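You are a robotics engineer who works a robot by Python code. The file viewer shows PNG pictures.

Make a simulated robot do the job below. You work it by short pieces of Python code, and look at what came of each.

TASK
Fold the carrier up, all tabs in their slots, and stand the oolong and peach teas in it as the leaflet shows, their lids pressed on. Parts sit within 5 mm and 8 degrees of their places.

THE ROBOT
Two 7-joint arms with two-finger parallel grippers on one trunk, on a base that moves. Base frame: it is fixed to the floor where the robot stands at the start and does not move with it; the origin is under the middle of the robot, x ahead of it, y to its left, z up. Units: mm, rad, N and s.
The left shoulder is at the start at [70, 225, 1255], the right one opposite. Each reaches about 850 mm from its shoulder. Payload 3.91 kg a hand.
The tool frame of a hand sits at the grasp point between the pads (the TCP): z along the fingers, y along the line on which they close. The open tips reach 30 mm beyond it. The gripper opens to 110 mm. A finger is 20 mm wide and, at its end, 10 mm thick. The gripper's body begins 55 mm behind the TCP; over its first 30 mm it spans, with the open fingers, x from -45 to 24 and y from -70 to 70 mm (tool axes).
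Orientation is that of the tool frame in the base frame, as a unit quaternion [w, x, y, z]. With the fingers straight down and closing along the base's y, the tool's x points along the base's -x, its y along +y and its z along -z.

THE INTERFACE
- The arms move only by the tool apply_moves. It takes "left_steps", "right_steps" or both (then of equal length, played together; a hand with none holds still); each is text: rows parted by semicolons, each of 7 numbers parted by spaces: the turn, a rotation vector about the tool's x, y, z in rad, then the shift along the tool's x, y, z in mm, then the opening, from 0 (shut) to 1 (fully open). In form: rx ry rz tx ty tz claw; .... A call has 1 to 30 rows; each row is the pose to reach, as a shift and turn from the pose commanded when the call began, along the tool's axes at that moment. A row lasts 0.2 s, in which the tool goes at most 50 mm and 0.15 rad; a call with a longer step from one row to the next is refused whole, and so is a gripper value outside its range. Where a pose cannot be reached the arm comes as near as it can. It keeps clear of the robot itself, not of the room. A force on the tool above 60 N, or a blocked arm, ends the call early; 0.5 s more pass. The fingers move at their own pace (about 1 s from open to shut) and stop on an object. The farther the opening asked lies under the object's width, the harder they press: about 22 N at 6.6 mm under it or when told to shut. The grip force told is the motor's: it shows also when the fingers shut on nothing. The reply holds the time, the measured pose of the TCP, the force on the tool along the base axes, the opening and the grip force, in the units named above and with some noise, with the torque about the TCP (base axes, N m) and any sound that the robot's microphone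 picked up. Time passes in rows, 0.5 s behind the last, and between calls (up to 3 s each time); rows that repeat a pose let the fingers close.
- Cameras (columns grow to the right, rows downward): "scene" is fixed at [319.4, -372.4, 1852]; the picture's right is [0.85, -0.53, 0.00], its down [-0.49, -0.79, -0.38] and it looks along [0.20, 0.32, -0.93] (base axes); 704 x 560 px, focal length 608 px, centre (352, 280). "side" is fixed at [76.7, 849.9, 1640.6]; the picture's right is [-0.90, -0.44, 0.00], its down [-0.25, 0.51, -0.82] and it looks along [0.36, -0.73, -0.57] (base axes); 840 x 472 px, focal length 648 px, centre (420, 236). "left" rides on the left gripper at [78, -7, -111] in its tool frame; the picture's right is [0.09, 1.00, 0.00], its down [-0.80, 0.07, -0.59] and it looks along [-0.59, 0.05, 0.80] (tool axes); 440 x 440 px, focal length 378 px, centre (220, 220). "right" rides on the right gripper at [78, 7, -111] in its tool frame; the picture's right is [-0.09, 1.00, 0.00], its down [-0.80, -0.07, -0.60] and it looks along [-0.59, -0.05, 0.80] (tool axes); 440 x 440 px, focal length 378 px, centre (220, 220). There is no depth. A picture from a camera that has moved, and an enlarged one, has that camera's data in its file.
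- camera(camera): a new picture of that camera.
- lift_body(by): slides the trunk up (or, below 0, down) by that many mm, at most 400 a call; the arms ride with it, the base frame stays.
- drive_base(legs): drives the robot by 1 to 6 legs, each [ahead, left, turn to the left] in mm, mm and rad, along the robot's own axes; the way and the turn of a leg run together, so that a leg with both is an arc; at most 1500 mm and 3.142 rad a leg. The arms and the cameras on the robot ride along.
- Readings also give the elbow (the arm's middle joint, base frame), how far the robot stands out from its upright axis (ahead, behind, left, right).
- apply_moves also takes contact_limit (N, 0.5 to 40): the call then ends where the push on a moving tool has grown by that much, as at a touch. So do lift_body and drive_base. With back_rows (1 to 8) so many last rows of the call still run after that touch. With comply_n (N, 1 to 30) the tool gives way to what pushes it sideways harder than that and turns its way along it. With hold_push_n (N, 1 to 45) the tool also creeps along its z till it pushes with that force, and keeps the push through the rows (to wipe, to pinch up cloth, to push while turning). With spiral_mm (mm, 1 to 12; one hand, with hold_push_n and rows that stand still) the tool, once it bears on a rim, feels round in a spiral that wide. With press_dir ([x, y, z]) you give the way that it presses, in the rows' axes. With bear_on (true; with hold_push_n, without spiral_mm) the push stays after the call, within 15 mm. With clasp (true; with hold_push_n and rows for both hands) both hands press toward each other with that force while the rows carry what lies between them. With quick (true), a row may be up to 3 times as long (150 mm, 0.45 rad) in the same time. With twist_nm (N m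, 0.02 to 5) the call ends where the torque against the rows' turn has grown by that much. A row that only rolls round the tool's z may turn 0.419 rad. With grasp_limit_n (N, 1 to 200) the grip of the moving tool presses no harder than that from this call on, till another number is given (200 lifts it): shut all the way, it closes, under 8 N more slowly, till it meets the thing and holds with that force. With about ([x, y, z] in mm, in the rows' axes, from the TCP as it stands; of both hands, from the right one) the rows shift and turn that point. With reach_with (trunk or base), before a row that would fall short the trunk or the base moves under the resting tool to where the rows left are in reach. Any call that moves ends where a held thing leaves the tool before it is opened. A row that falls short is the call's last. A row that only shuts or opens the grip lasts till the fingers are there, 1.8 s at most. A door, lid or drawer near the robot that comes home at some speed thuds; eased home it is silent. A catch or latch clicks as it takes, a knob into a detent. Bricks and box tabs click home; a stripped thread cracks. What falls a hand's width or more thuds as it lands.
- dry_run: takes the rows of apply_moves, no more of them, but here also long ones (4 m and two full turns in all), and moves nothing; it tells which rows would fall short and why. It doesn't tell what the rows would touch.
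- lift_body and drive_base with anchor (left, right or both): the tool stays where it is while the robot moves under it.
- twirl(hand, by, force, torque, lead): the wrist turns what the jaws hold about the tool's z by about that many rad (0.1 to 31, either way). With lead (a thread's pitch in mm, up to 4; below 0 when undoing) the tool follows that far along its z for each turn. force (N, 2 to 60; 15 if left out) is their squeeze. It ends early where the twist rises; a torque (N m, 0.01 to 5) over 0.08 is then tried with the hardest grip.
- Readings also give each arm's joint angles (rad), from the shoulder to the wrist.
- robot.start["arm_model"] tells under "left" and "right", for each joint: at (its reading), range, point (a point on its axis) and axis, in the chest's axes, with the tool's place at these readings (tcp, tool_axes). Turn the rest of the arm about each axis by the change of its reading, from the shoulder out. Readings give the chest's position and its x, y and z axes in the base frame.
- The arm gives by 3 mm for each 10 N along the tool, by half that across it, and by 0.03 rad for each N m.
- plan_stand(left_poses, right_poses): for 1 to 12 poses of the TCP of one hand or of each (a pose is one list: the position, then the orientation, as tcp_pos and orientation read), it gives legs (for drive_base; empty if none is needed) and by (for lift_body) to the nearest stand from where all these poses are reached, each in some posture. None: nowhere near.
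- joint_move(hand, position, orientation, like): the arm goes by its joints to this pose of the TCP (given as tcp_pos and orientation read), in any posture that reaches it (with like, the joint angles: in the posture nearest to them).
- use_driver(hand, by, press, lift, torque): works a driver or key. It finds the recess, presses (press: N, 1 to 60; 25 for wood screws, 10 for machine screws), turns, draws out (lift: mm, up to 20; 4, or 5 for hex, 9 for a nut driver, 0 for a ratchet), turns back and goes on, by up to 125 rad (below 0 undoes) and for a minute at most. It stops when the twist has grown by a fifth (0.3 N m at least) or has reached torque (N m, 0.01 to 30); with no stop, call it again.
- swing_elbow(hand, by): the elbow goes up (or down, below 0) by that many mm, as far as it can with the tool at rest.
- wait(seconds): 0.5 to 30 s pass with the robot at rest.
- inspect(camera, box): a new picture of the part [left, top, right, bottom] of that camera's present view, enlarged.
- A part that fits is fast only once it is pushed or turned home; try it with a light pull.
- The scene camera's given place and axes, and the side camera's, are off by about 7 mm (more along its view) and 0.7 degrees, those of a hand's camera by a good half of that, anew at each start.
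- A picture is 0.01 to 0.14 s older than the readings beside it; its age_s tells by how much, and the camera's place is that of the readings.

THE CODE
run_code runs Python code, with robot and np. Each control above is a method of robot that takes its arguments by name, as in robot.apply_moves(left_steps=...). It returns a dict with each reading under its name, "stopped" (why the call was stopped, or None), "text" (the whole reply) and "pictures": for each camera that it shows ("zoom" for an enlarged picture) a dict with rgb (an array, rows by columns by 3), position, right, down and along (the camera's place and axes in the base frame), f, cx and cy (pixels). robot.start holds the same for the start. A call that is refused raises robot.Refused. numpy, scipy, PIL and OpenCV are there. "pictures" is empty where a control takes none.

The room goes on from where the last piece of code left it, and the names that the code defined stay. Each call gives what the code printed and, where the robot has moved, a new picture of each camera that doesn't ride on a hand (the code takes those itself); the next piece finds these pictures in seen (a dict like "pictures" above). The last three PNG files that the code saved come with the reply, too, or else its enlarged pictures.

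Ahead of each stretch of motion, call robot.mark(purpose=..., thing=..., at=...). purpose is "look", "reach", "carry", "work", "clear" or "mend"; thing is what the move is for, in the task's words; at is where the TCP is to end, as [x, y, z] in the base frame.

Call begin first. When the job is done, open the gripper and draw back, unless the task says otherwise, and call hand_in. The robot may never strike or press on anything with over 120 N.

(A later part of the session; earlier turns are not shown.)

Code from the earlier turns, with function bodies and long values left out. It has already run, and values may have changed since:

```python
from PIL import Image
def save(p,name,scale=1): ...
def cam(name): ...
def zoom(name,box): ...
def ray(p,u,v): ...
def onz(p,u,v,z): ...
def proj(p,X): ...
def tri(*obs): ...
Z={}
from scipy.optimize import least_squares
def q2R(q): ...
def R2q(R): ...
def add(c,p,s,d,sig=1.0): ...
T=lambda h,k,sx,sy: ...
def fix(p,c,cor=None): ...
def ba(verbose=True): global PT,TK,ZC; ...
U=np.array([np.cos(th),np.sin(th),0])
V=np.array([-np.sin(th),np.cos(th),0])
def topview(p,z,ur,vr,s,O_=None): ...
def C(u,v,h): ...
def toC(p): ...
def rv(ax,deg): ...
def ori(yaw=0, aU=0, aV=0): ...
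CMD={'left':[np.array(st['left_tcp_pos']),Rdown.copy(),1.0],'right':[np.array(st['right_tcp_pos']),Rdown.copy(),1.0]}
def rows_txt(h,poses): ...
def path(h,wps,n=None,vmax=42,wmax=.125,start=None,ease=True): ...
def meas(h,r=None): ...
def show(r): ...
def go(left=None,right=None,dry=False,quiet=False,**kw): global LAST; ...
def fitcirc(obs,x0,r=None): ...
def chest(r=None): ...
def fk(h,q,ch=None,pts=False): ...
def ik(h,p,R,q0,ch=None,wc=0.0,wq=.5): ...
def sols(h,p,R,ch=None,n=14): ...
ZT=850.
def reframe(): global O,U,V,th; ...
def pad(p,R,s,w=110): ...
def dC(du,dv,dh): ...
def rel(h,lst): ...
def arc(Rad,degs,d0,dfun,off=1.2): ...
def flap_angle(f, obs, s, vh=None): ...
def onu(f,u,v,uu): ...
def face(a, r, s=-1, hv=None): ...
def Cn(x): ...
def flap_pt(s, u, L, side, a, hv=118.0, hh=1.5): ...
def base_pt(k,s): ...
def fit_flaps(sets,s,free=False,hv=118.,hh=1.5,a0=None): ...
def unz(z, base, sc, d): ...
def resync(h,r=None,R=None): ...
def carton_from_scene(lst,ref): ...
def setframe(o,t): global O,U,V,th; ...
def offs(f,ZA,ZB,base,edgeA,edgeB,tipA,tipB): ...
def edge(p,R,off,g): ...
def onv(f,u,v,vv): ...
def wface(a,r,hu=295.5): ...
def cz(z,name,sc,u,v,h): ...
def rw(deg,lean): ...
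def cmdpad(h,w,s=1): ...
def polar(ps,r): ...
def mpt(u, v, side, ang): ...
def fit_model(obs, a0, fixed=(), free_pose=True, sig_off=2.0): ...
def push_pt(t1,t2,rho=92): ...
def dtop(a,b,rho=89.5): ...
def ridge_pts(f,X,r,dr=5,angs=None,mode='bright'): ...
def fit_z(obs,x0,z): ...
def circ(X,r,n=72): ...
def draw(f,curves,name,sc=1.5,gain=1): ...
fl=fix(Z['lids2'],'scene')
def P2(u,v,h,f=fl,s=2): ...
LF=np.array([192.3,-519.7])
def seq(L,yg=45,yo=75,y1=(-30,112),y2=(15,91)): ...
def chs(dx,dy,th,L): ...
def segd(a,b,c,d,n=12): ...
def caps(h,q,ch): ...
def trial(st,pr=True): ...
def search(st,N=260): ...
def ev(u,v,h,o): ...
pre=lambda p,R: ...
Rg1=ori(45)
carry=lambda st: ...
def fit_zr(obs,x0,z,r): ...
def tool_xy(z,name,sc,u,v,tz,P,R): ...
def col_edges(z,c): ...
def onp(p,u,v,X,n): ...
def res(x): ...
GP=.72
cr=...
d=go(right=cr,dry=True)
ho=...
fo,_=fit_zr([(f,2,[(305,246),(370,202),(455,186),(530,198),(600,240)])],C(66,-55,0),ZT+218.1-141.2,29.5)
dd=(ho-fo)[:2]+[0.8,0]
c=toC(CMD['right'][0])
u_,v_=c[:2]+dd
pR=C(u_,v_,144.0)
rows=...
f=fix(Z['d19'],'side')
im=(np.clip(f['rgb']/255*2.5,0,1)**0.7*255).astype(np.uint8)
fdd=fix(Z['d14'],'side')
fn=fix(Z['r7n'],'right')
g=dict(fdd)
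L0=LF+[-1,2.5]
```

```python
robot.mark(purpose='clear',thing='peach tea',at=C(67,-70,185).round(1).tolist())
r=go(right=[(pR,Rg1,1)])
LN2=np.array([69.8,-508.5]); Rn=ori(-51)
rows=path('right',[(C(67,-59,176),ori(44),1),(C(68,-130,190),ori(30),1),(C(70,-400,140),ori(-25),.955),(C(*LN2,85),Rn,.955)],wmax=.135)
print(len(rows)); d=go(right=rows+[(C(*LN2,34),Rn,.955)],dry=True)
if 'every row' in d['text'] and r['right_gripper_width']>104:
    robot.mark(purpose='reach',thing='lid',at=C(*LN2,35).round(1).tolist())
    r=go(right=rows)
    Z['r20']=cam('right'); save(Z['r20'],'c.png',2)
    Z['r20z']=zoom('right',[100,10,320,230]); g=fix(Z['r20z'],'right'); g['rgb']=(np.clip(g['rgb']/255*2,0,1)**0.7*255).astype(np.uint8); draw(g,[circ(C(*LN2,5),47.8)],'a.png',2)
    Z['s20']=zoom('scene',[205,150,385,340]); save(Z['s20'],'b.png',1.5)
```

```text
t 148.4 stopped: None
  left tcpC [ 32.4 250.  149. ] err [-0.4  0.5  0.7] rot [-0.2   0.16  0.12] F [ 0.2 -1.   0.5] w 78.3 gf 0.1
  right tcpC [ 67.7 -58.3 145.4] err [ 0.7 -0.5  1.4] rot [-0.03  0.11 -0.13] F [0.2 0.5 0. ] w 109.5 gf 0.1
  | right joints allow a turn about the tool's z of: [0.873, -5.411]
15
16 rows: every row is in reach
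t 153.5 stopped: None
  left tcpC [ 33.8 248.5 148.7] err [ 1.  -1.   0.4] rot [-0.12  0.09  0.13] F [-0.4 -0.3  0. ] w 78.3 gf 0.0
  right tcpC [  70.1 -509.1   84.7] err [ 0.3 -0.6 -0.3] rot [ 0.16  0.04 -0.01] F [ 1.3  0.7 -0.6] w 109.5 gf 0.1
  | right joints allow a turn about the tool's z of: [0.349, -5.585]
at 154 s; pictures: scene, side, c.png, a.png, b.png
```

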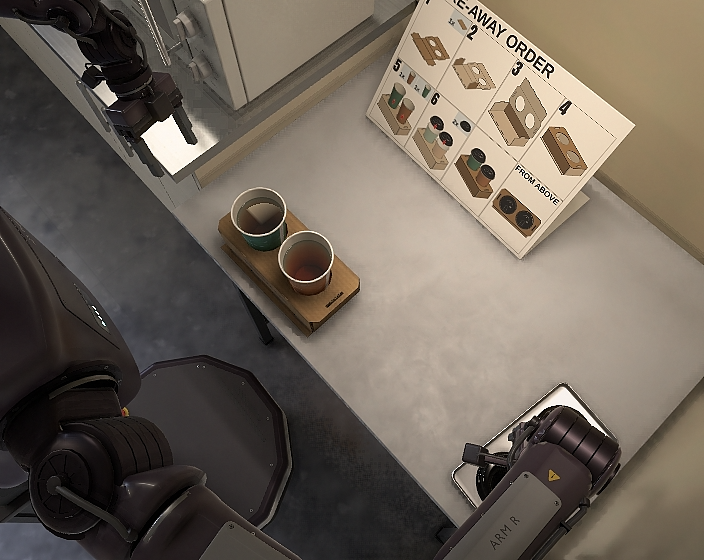

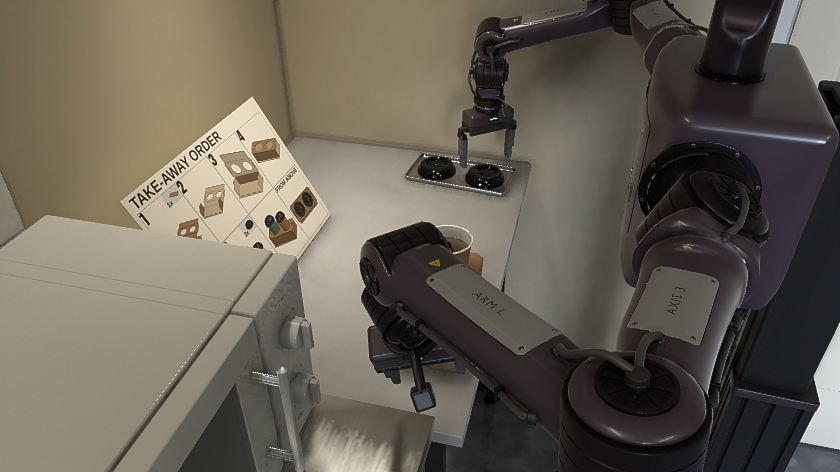

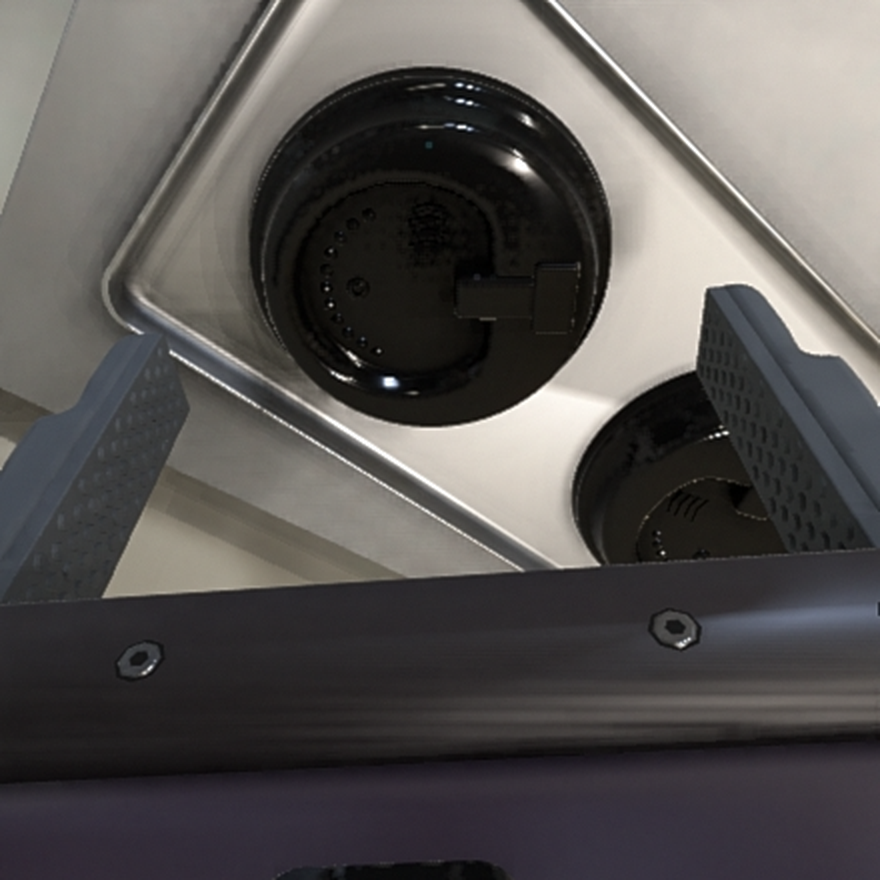

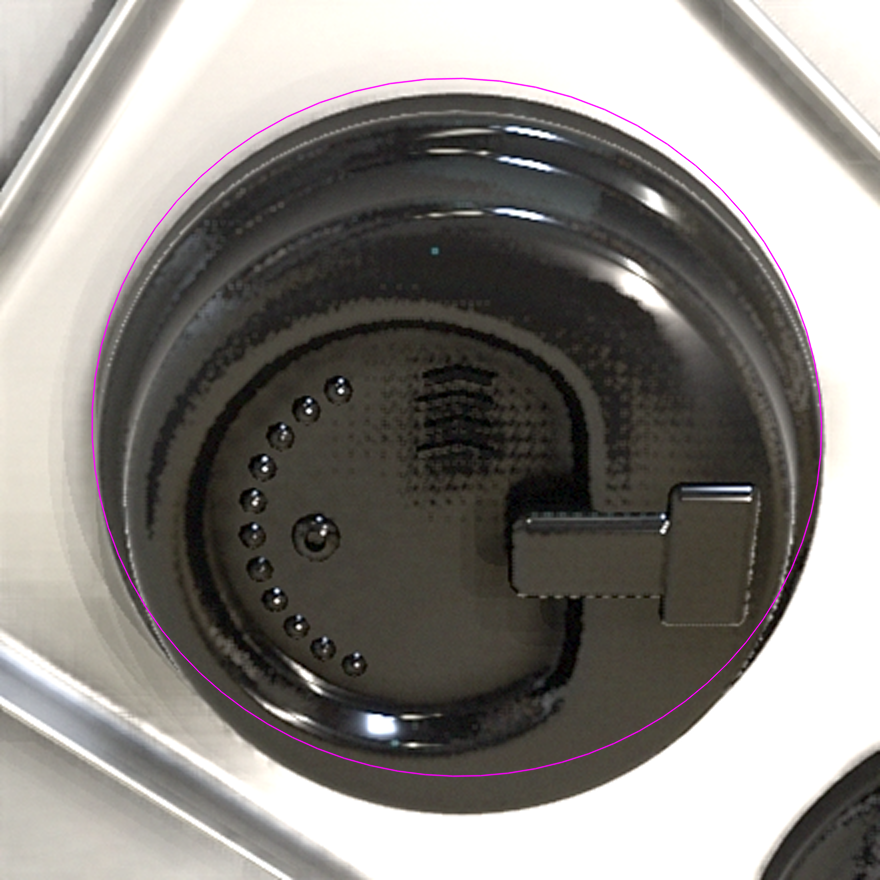

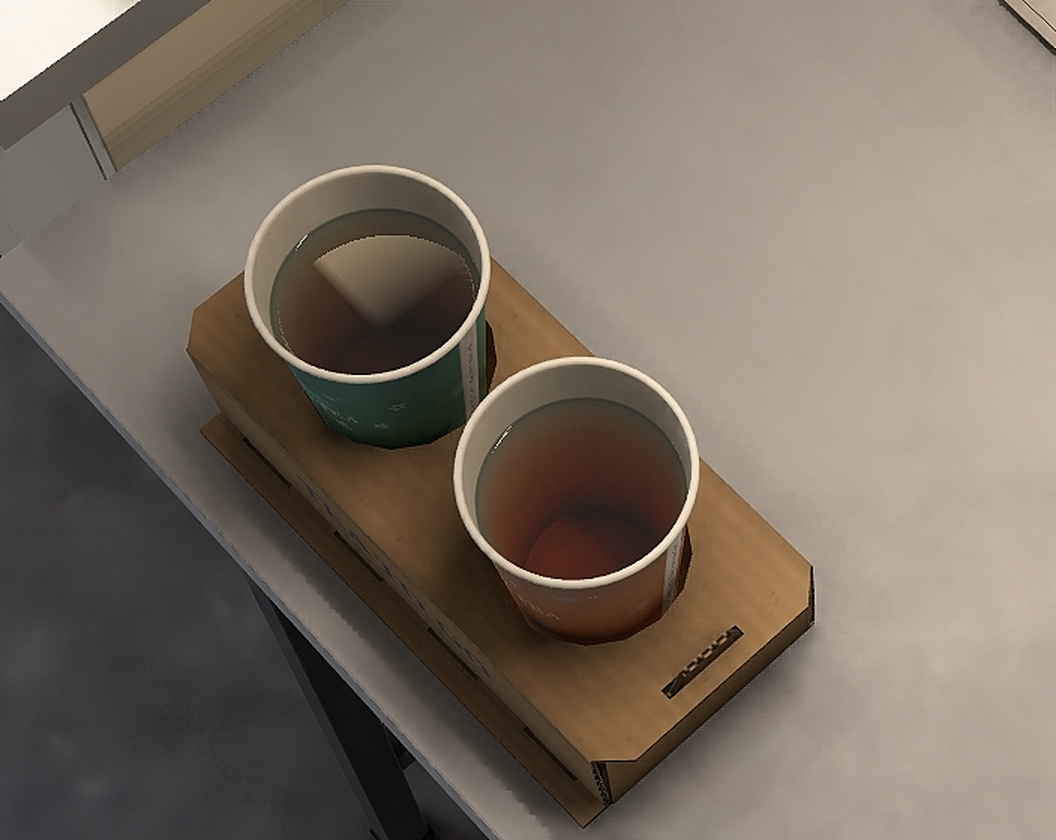

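```python
f=fix(Z['r20z'],'right')
near=[(97,440),(110,345),(165,240),(250,160),(350,110),(455,93),(570,110),(680,170),(770,270),(815,380)]
pts=ridge_pts(f,C(71,-509.5,4),47.8,3,angs=np.arange(-60,61,6)+12.36+180-51,mode='up')
for h in (1.5,3,4.5):
    x,e,_=fit_z([(f,1,pts)],list(C(*LN2,0)[:2])+[47.8],ZT+h); print(h,toC([x[0],x[1],ZT+h]).round(2),x[2].round(2),e.round(2))
# dot spacing: first to last dot, as seen by the scene camera
dS=np.linalg.norm(P2(362,811,20)-P2(571,861,20)); print('dots scene',dS)
for h in (15,17,19,21):
    a,b=cz(Z['r20z'],'right',2,339,389,h),cz(Z['r20z'],'right',2,355,664,h); print(h,np.linalg.norm(a-b).round(2),np.degrees(np.arctan2(*(b-a)[1::-1])).round(1),cz(Z['r20z'],'right',2,316,537,h))
Z['d20']=zoom('side',[450,150,525,200]); fd2=fix(Z['d20'],'side')
g=dict(fd2); g['rgb']=(np.clip(g['rgb']/255*2,0,1)**0.7*255).astype(np.uint8); draw(g,[],'a.png',1.5)
for nm,a,b in [('vent',(463,859),(316,537)),('tabA',(460,541),(760,487)),('tabB',(562,559),(745,625)),('dot0',(362,811),(339,389)),('dot10',(571,861),(355,664))]:
    X,e=tri((fl,(a[0]+.5)/2,(a[1]+.5)/2),(f,(b[0]+.5)/2,(b[1]+.5)/2)); print('scene+hand',nm,toC(X).round(1),np.round(e,1))
for nm,a,b in [('vent',(84,341),(316,537)),('tabA',(297,778),(760,487)),('tabB',(160,787),(745,625)),('dot0',(254,364),(339,389))]:
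    X,e=tri((fn,(a[0]+.5)/2,(a[1]+.5)/2),(f,(b[0]+.5)/2,(b[1]+.5)/2)); print('hand+hand',nm,toC(X).round(1),np.round(e,1))
f=fix(Z['s20'],'scene'); RIM={}
for nm,c in (('green',(64.3,55)),('orange',(67.5,-56))):
    x=np.r_[C(*c,138)[:2],43.2]
    for it in range(3):
        pts=ridge_pts(f,[x[0],x[1],ZT+138.5],x[2],4); x,e,sd_=fit_z([(f,1,pts)],x,ZT+138.5)
    RIM[nm]=toC([x[0],x[1],ZT+138.5]); print(nm,RIM[nm].round(2),x[2].round(2),e.round(2),sd_.round(2))
```

```text
1.5 [  71.79 -510.6     1.5 ] 48.49 1.25
3 [  71.44 -510.05    3.  ] 48.11 1.24
4.5 [  71.1 -509.5    4.5] 47.73 1.23
dots scene 36.95681675397263
15 38.11 -56.0 [  57.09 -521.88   15.  ]
17 37.69 -56.0 [  56.76 -520.97   17.  ]
19 37.26 -56.0 [  56.43 -520.06   19.  ]
21 36.84 -56.0 [  56.1  -519.14   21.  ]
scene+hand vent [  55.1 -516.4   27. ] [0. 0.]
scene+hand tabA [  93.3 -480.1   32.5] [0.5 0.5]
scene+hand tabB [ 104.2 -494.8   31.3] [0.9 0.9]
scene+hand dot0 [  48.  -499.    27.9] [0.1 0.1]
scene+hand dot10 [  68.7 -529.7   25.2] [0.2 0.2]
hand+hand vent [  56.3 -519.8   19.4] [0.1 0.1]
hand+hand tabA [  96.6 -482.5   23.2] [0.2 0.2]
hand+hand tabB [ 106.7 -497.4   23.9] [0.4 0.4]
hand+hand dot0 [  49.1 -502.1   18.8] [0.1 0.1]
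green [ 64.39  55.29 138.5 ] 43.11 0.38 0.13
orange [ 67.68 -56.12 138.5 ] 42.41 0.71 0.43
at 154 s; pictures: a.png
```

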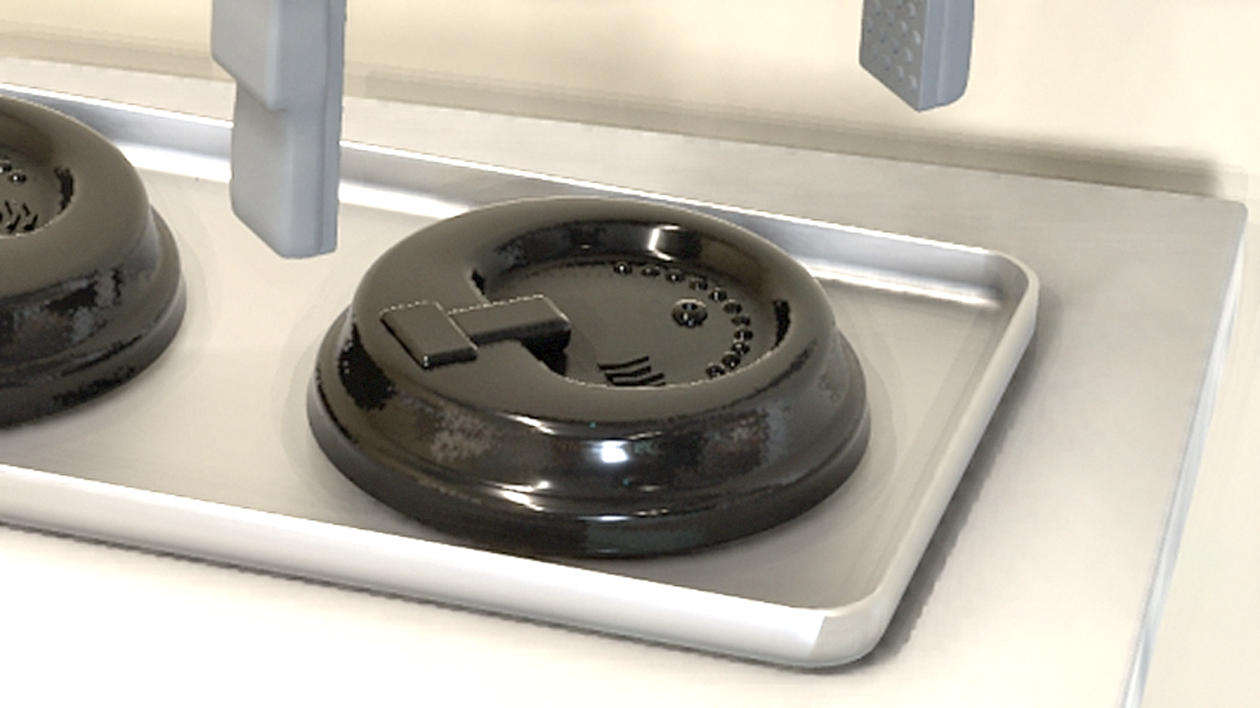

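```python
P,R=meas('right'); T=lambda x,y,z:P+R@np.array([x,y,z])
pp=np.array([proj(fd2,T(x,-54.75,30))*1.5-.5 for x in(-10,10)]); print(pp, 'seen (861,66),(920,110)')
off=np.array([[861,66],[920,110]]).mean(0)-pp.mean(0); print(off)
bot=np.array([(307,410),(335,465),(400,512),(490,545),(590,556),(700,547),(800,511),(860,462),(871,425)])-off
for h in (1,2,3,4,5):
    x,e,_=fit_z([(fd2,1.5,bot)],list(C(*LN2,0)[:2])+[47.8],ZT+h); print(h,toC([x[0],x[1],ZT+h]).round(2),x[2].round(2),e.round(2))
g=dict(fd2); g['rgb']=(np.clip(g['rgb']/255*2,0,1)**0.7*255).astype(np.uint8); g['cx']=g['cx']+off[0]/1.5; g['cy']=g['cy']+off[1]/1.5
box=lambda y0,y1:np.array([T(-10,y0,30),T(10,y0,30),T(10,y1,30),T(-10,y1,30),T(-10,y0,30)])
draw(g,[box(54.75,64.75),box(-54.75,-64.75),circ(C(71.4,-510,3),48),circ(C(71.4,-510,9),47),circ(C(71.4,-510,22),39)],'a.png',1.5)
```

```text
[[861.93199693  54.24679074]
 [923.45802445 104.71718087]] seen (861,66),(920,110)
[-2.19501069  8.51801419]
1 [  71.73 -516.42    1.  ] 47.89 0.9
2 [  71.5  -514.69    2.  ] 47.83 0.9
3 [  71.26 -512.97    3.  ] 47.76 0.9
4 [  71.03 -511.24    4.  ] 47.7 0.9
5 [  70.8  -509.52    5.  ] 47.64 0.89
at 154 s; pictures: a.png
```

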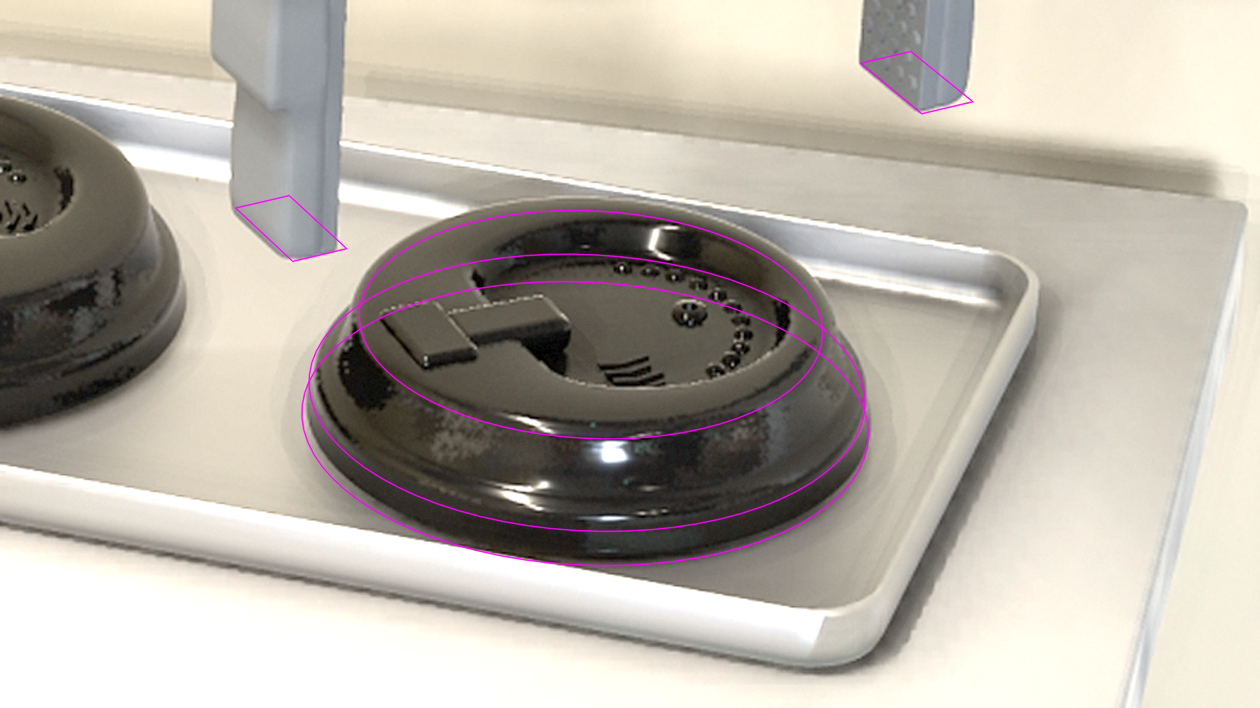

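```python
err=meas('right')[0]-CMD['right'][0]
pn=C(71.1,-509.6,35.7)-err
robot.mark(purpose='reach',thing='lid',at=C(71.1,-509.6,35.7).round(1).tolist())
r=go(right=path('right',[(pn+[0,0,25],Rn,.955),(pn,Rn,.955)],vmax=17))
hh=toC(meas('right')[0])[2]; GL=.82
if 34.3<hh<37.5 and r['right_wrist_force'][2]<2.5:
    r=go(right=[(pn,Rn,GL)],grasp_limit_n=4)
Z['r21']=cam('right'); save(Z['r21'],'b.png',2)
Z['d21']=zoom('side',[450,150,525,200]); g=dict(Z['d21']); g['rgb']=(np.clip(g['rgb']/255*2,0,1)**0.7*255).astype(np.uint8); save(g,'a.png',1.5)
```

```text
t 154.9 stopped: None
  left tcpC [ 33.7 248.6 148.7] err [ 0.9 -0.9  0.4] rot [-0.12  0.09  0.13] F [-1.   1.5  0.1] w 78.3 gf 0.1
  right tcpC [  70.3 -509.    34.8] err [-0.5 -0.  -1.2] rot [-0.2   0.12 -0.15] F [ 0.2 -0.4 -1. ] w 106.5 gf 0.0
  | right joints allow a turn about the tool's z of: [0.524, -5.585]
t 156.3 stopped: None
  left tcpC [ 33.8 248.6 148.7] err [ 1.  -0.9  0.4] rot [-0.12  0.09  0.13] F [ 0.4  0.  -0.6] w 78.3 gf 0.0
  right tcpC [  70.3 -508.9   35. ] err [-0.5  0.1 -1. ] rot [-0.07  0.32  0.1 ] F [ 0.1  0.2 -0.3] w 96.3 gf 3.8
  | right joints allow a turn about the tool's z of: [0.524, -5.585]
at 156 s; pictures: scene, side, b.png, a.png
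```

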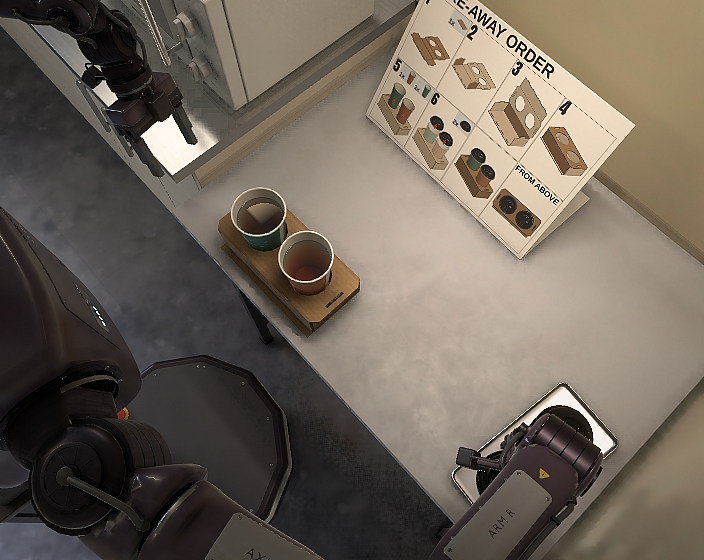

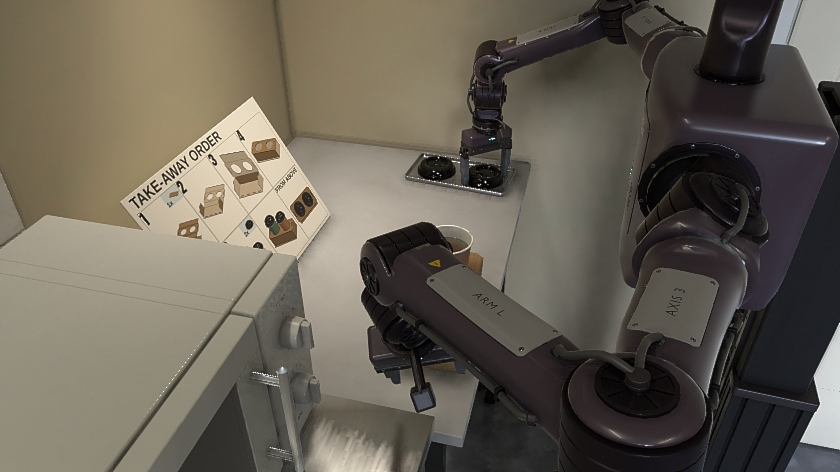

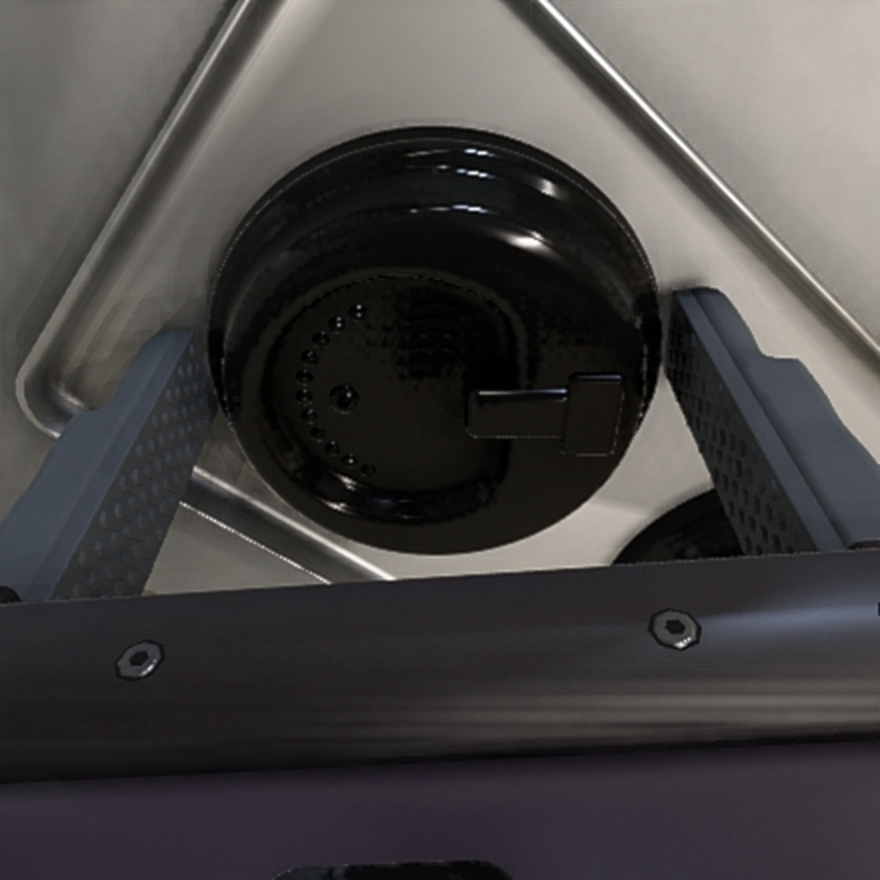

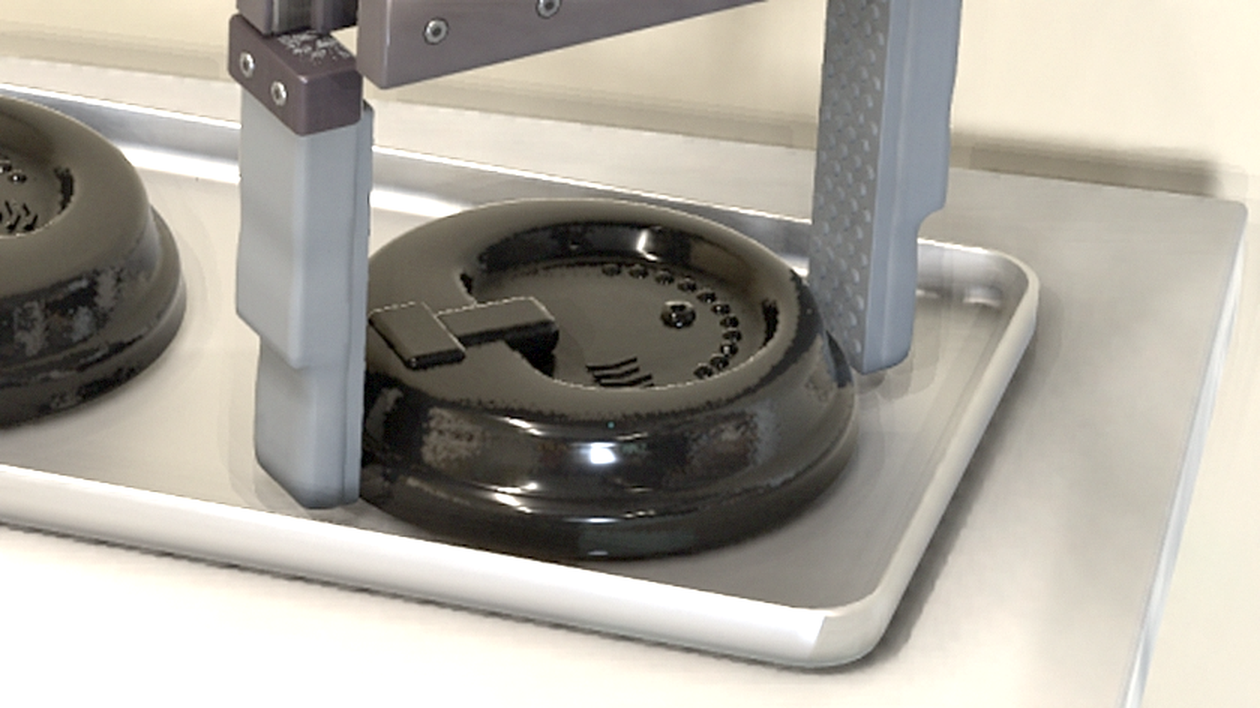

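```python
Z['r21z']=zoom('right',[90,40,350,300]); f=fix(Z['r21z'],'right'); P,R=meas('right')
def toolframe(z,name,P,R):
    f=fix(z,name); g=dict(f); g['position']=R.T@(f['position']-P)
    for k in('right','down','along'): g[k]=R.T@f[k]
    return g
def lid_in_hand(z,P,R,tz=30.5):
    g=toolframe(z,'right',P,R)
    pts=ridge_pts(g,[0,1,tz],47.8,4,angs=np.arange(-66,67,4),mode='up')
    x,e,sd_=fit_z([(g,1,pts)],[0,1,47.8],tz); return g,x,e,sd_
for tz in (29.5,30.5,31.5): g,x,e,sd_=lid_in_hand(Z['r21z'],P,R,tz); print(tz,x.round(2),e.round(2),sd_.round(2))
g,x,e,sd_=lid_in_hand(Z['r21z'],P,R,30.5)
g['rgb']=(np.clip(g['rgb']/255*2,0,1)**0.7*255).astype(np.uint8)
fb=lambda y:np.array([[-10,y,0],[-10,y,30],[10,y,30],[10,y,0]])
draw(g,[circ([x[0],x[1],30.5],x[2]),fb(48.15),fb(-48.15)],'a.png',2)
Rp=ori(96)
cr=path('right',[(C(70,-506,62),ori(-50),GL),(C(70,-400,150),ori(-12),GL),(C(68,-170,212),ori(52),GL),(C(64.6,53.6,212),Rp,GL)],wmax=.135)
print(len(cr)); d=go(right=cr+[(C(64.6,53.6,165),Rp,GL)],dry=True)
```

```text
29.5 [-0.36  2.46 46.57] 1.89 0.5
30.5 [-1.36  2.19 47.33] 1.61 0.55
31.5 [-1.46  2.32 47.2 ] 1.76 0.46
21
22 rows: every row is in reach
at 156 s; pictures: scene, side, a.png
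```

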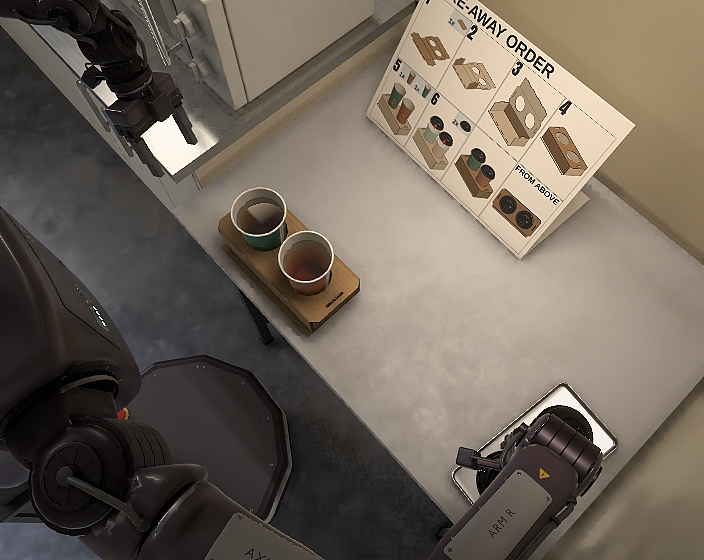

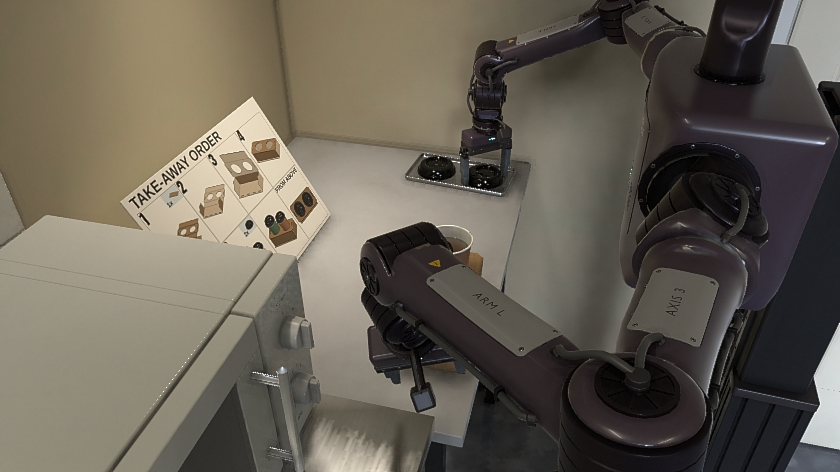

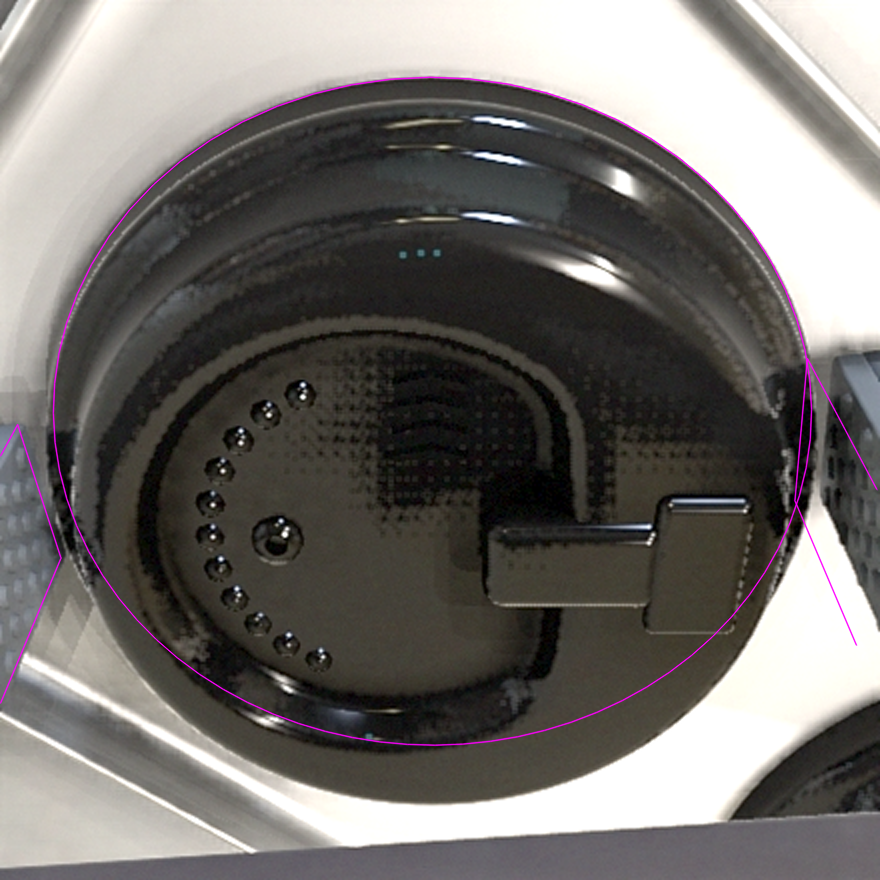

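```python
g=toolframe(Z['r21z'],'right',P,R)
a,b=onz(g,302.5/2,394.5/2,16),onz(g,319.5/2,659.5/2,16); dv=a-b; tabT=np.array([-dv[1],dv[0],0]); tabT*=np.sign(tabT[1])
def tabdir(R): t=R@tabT; return np.degrees(np.arctan2(t@V,t@U))%360
print(np.linalg.norm(dv),tabdir(Rn))
yp=-51+180.9-tabdir(Rn); Rp=ori(yp); print(yp,tabdir(Rp))
cr=path('right',[(C(70.8,-506,62),ori(-50),GL),(C(70,-400,150),ori(-12),GL),(C(68,-170,212),ori(52),GL),(C(64.6,53.6,212),Rp,GL)],wmax=.135)
robot.mark(purpose='carry',thing='lid',at=C(64.6,53.6,166).round(1).tolist())
r=go(right=cr)
Z['r22']=cam('right'); save(Z['r22'],'b.png',2)
Z['r22z']=zoom('right',[90,20,350,280]); g=fix(Z['r22z'],'right'); g['rgb']=(np.clip(g['rgb']/255*1.5,0,1)**0.7*255).astype(np.uint8); draw(g,[circ(C(64.4,54,137.7),45)],'a.png',2)
```

```text
37.192653917961806 33.42823612449006
96.47176387550994 180.9
t 161.7 stopped: None
  left tcpC [ 33.4 250.  149.7] err [0.6 0.5 1.4] rot [-0.2   0.16  0.12] F [ 0.2 -0.6 -0.2] w 78.3 gf 0.0
  right tcpC [ 63.7  50.9 211.6] err [-0.9 -2.7 -0.4] rot [-0.15  0.17 -0.03] F [ 0.1 -0.5 -0.4] w 96.3 gf 4.2
  | right joints allow a turn about the tool's z of: [1.571, -4.014]
at 162 s; pictures: scene, side, b.png, a.png
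```

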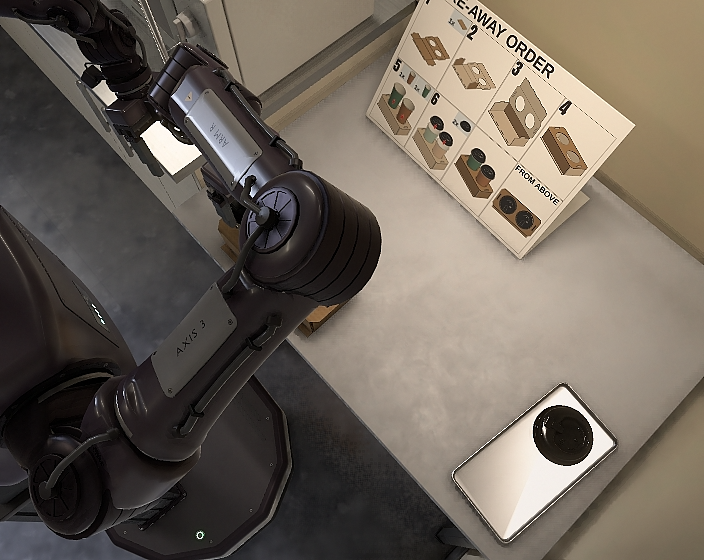

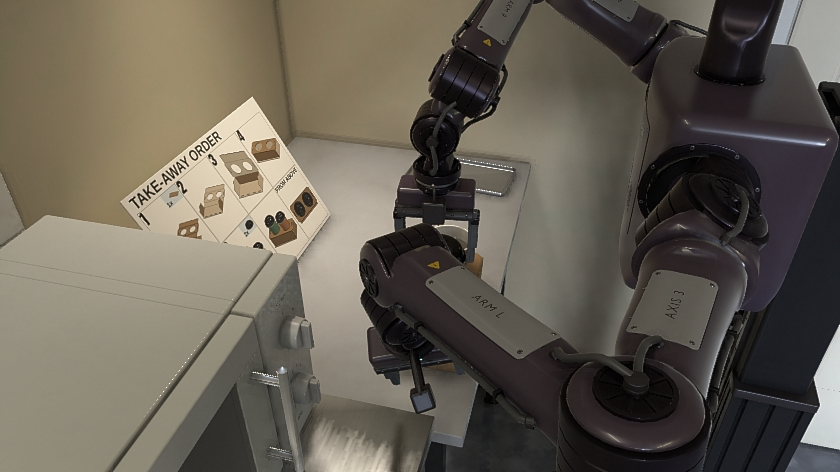

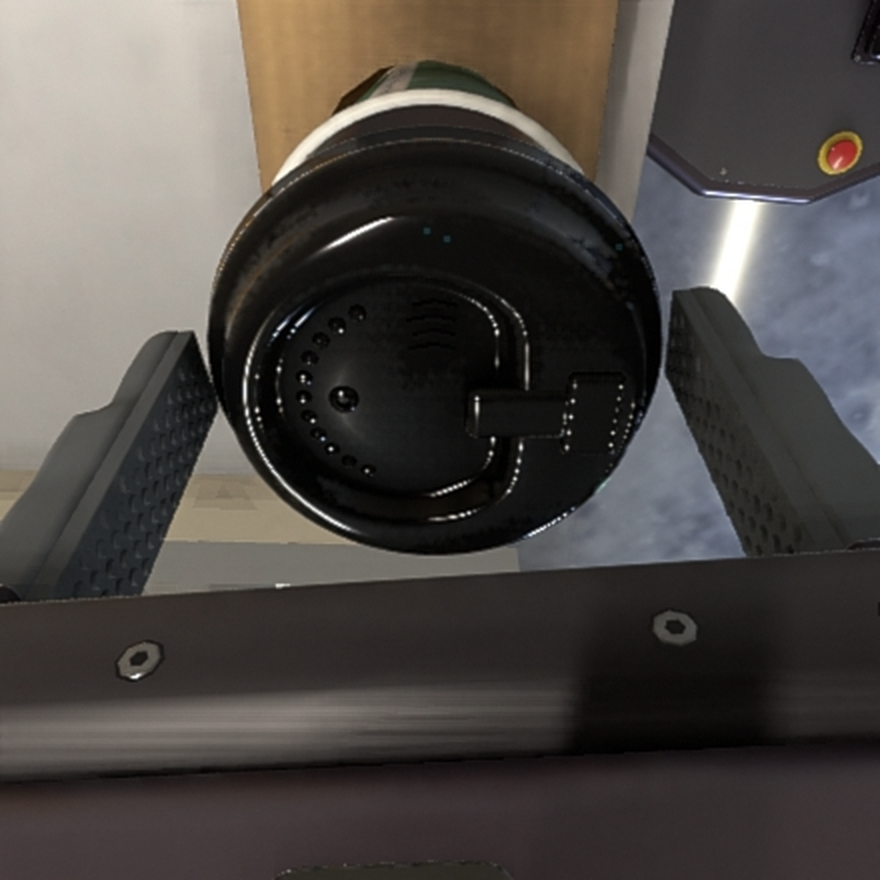

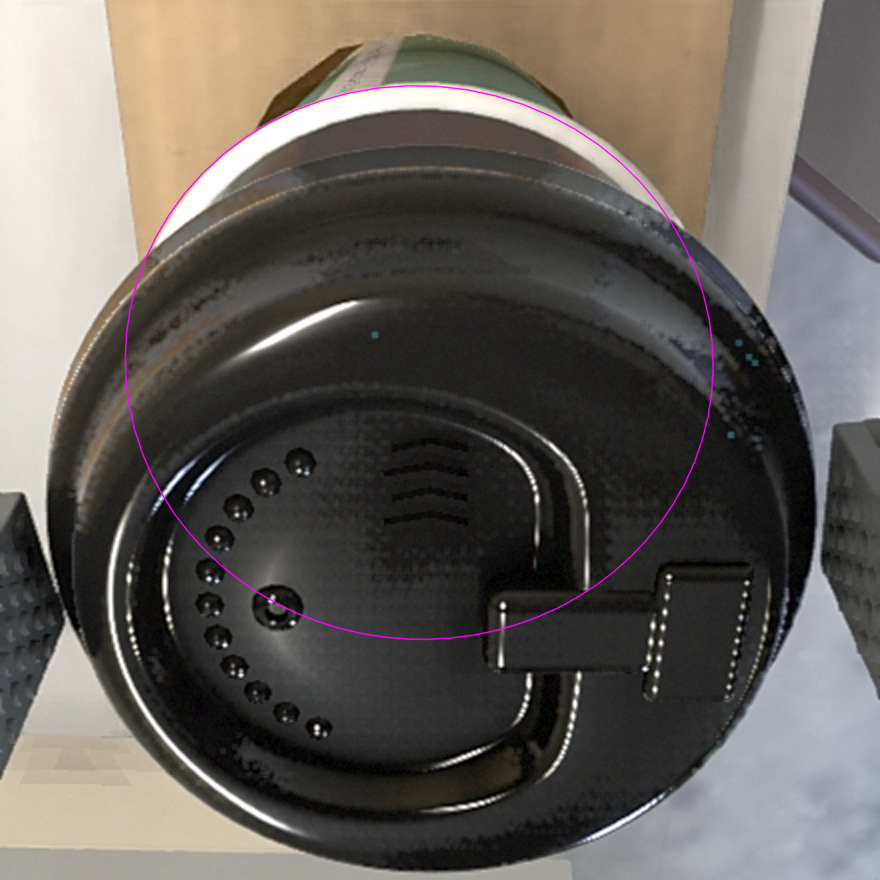

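```python
def fitT(g,pts,tz,r,x0=(0,1)):
    fn_=lambda x:np.array([np.linalg.norm(onz(g,u+.5,v+.5,tz)[:2]-x)-r for u,v in pts])
    s_=least_squares(fn_,x0,loss='soft_l1',f_scale=.15); return s_.x.round(2),np.abs(s_.fun).max().round(2),np.std(s_.fun).round(2)
P,R=meas('right'); Z['r22y']=zoom('right',[125,20,305,200]); g=toolframe(Z['r22y'],'right',P,R)
tzr=P[2]-ZT-137.7
pts=ridge_pts(g,[-3,0,tzr],45,2,angs=np.arange(-52,50,3),mode='down'); rc=fitT(g,pts,tzr,45.05); print('rim',rc)
pts2=ridge_pts(g,[-3,0,tzr],41.5,1.5,angs=np.arange(-36,36,3),mode='up'); print('rim inner',fitT(g,pts2,tzr,41.4))
g0=toolframe(Z['r21z'],'right',P,R) if False else None
gl_=toolframe(Z['r21z'],'right',C(70.3,-508.9,35.0),Rn)
pl=ridge_pts(gl_,[-1.5,2.2,30.5],47.6,2,angs=np.arange(-64,65,4),mode='up'); lc=fitT(gl_,pl,30.5,47.8); print('lid',lc)
draw(g,[circ([*rc[0],tzr],45.05),circ([*lc[0],30.5],47.8)],'a.png',2)
for z in ('r22y','r22z','r22'): print(toolframe(Z[z],'right',P,R)['position'].round(2),toolframe(Z[z],'right',P,R)['along'].round(4))
print(gl_['position'].round(2),gl_['along'].round(4))
```

```text
rim (array([-2.91, -0.42]), np.float64(1.54), np.float64(0.27))
rim inner (array([-2.45, -0.49]), np.float64(0.16), np.float64(0.06))
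lid (array([-1.75,  1.9 ]), np.float64(1.52), np.float64(0.48))
[  79.51    9.85 -110.3 ] [-0.5931 -0.0558  0.8032]
[  79.51    9.85 -110.3 ] [-0.5931 -0.0558  0.8032]
[  79.51    9.85 -110.3 ] [-0.5931 -0.0558  0.8032]
[  80.63   10.63 -110.31] [-0.5929 -0.0551  0.8034]
at 162 s; pictures: a.png
```

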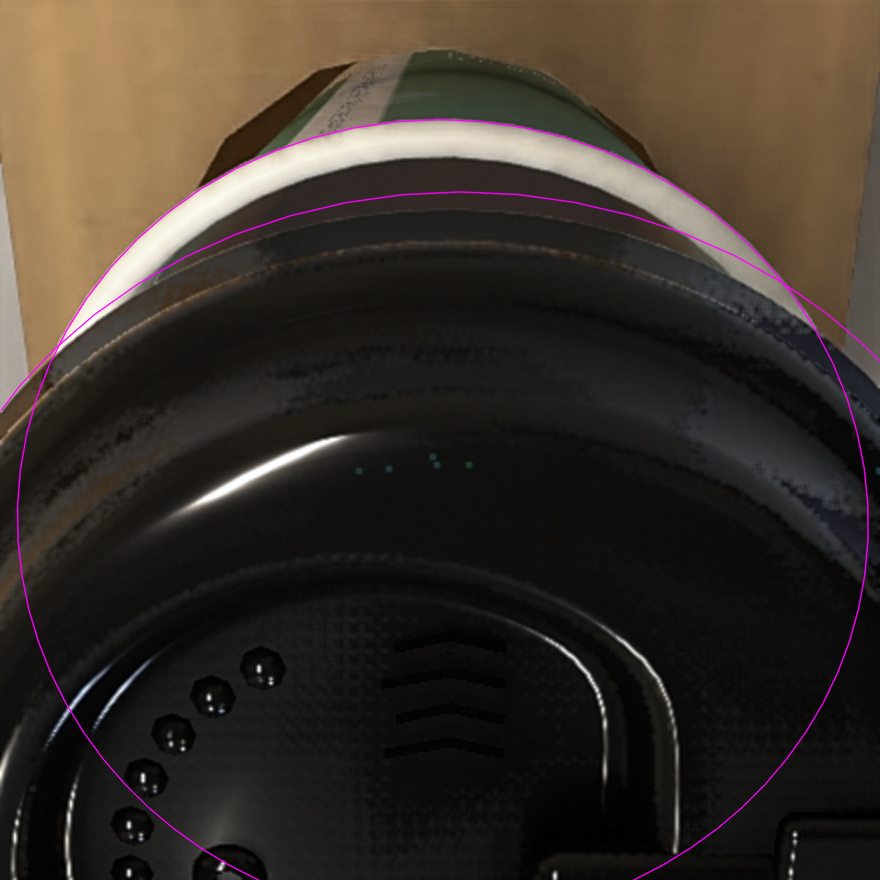

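```python
CAMT={k:g[k].copy() for k in('position','right','down','along')}
def camT(z): q=dict(z); q.update(CAMT); return q
gl_=camT(Z['r21z']); pl=ridge_pts(gl_,[-2.7,1.2,30.5],47.6,2,angs=np.arange(-64,65,4),mode='up'); lc=fitT(gl_,pl,30.5,47.8); print('lid',lc,'rim',rc)
tgt=P+R@np.r_[rc[0]-lc[0],0]; tgtC=toC(tgt); print('target TCP',tgtC.round(2))
err=P-CMD['right'][0]
p1=C(tgtC[0],tgtC[1],175)-err
robot.mark(purpose='carry',thing='lid',at=C(tgtC[0],tgtC[1],165).round(1).tolist())
r=go(right=path('right',[(p1+[0,0,15],Rp,GL),(p1,Rp,GL)],vmax=14))
Z['r23y']=zoom('right',[125,20,305,200]); g3=camT(Z['r23y']); P3,R3=meas('right'); tz3=P3[2]-ZT-137.7
draw(g3,[circ([*lc[0],tz3],45.05),circ([*lc[0],30.5],47.8)],'a.png',2)
print('off',(toC(P3)-tgtC).round(2))
```

```text
lid (array([-2.89,  0.97]), np.float64(1.57), np.float64(0.53)) rim (array([-2.91, -0.42]), np.float64(1.54), np.float64(0.27))
target TCP [ 65.04  51.1  211.6 ]
t 163.0 stopped: None
  left tcpC [ 33.2 250.3 149.9] err [0.5 0.7 1.6] rot [-0.13  0.25  0.1 ] F [0.6 0.5 0.6] w 78.3 gf 0.0
  right tcpC [ 65.9  52.5 174.5] err [-0.  -1.3 -0.9] rot [-0.15  0.17 -0.03] F [-0.8  0.5  0.2] w 96.3 gf 4.3
  | right joints allow a turn about the tool's z of: [1.571, -3.142]
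off [  0.91   1.37 -37.1 ]
at 163 s; pictures: scene, side, a.png
```

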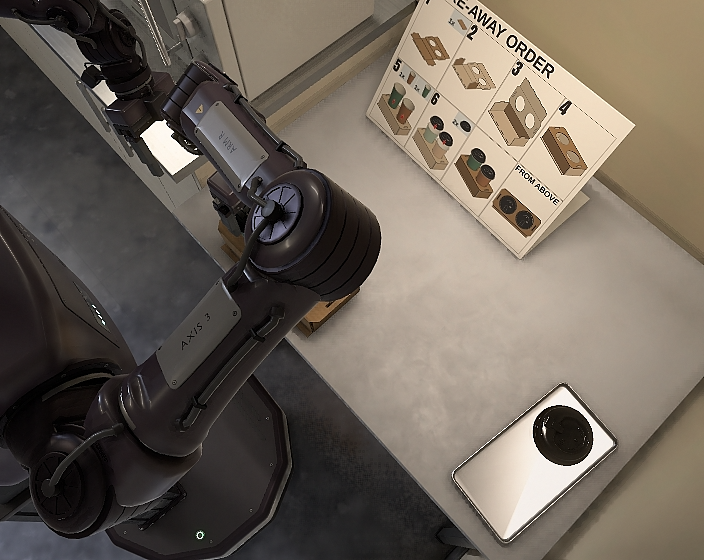

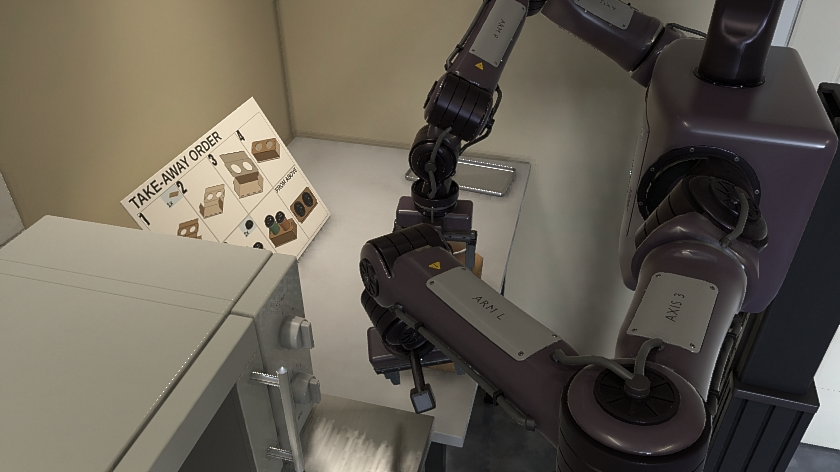

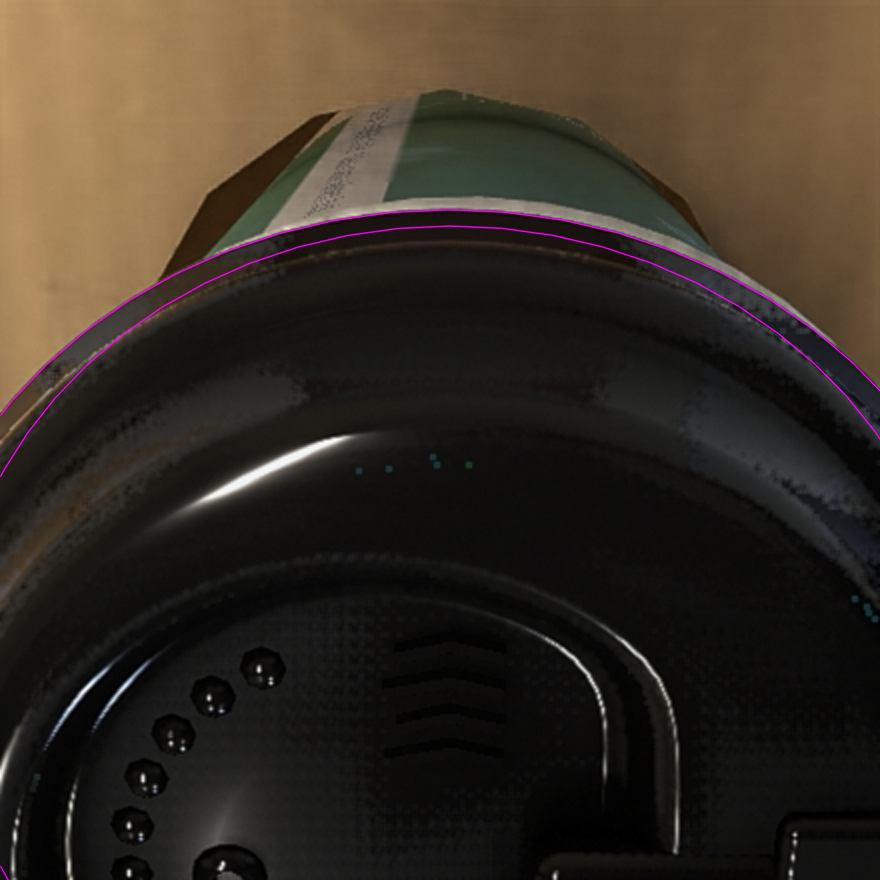

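```python
pts=np.array([(290,223),(330,211),(380,202),(440,197),(490,198),(540,203),(590,211),(640,224),(690,243),(750,276),(800,313)])/2
g_=g3['rgb'].astype(float).mean(2)
pp=ridge_pts(g3,[-0.6,2,tz3],45.05,.8,angs=np.arange(-12,36,2),mode='down')
print(fitT(g3,pts-.25,tz3,45.05),fitT(g3,pp,tz3,45.05),lc)
# hole edge as a second check, in both pictures
h22=np.array([(223,138),(322,68),(440,47),(562,68),(643,138)])/2-.25; h23=np.array([(209,192),(316,115),(449,89),(579,119),(681,192)])/2-.25
a=fitT(g,h22,P[2]-ZT-63,38); b=fitT(g3,h23,P3[2]-ZT-63,38); print(a,b,'moved',b[0]-a[0],'rim then',rc[0]+b[0]-a[0])
```

```text
(array([-0.86,  2.06]), np.float64(0.11), np.float64(0.06)) (array([-0.89,  2.  ]), np.float64(0.39), np.float64(0.1)) (array([-2.89,  0.97]), np.float64(1.57), np.float64(0.53))
(array([-2.06, -1.98]), np.float64(0.59), np.float64(0.42)) (array([-0.43, -0.24]), np.float64(0.22), np.float64(0.12)) moved [1.63 1.74] rim then [-1.28  1.32]
at 163 s; pictures: none, as the robot has not moved
```

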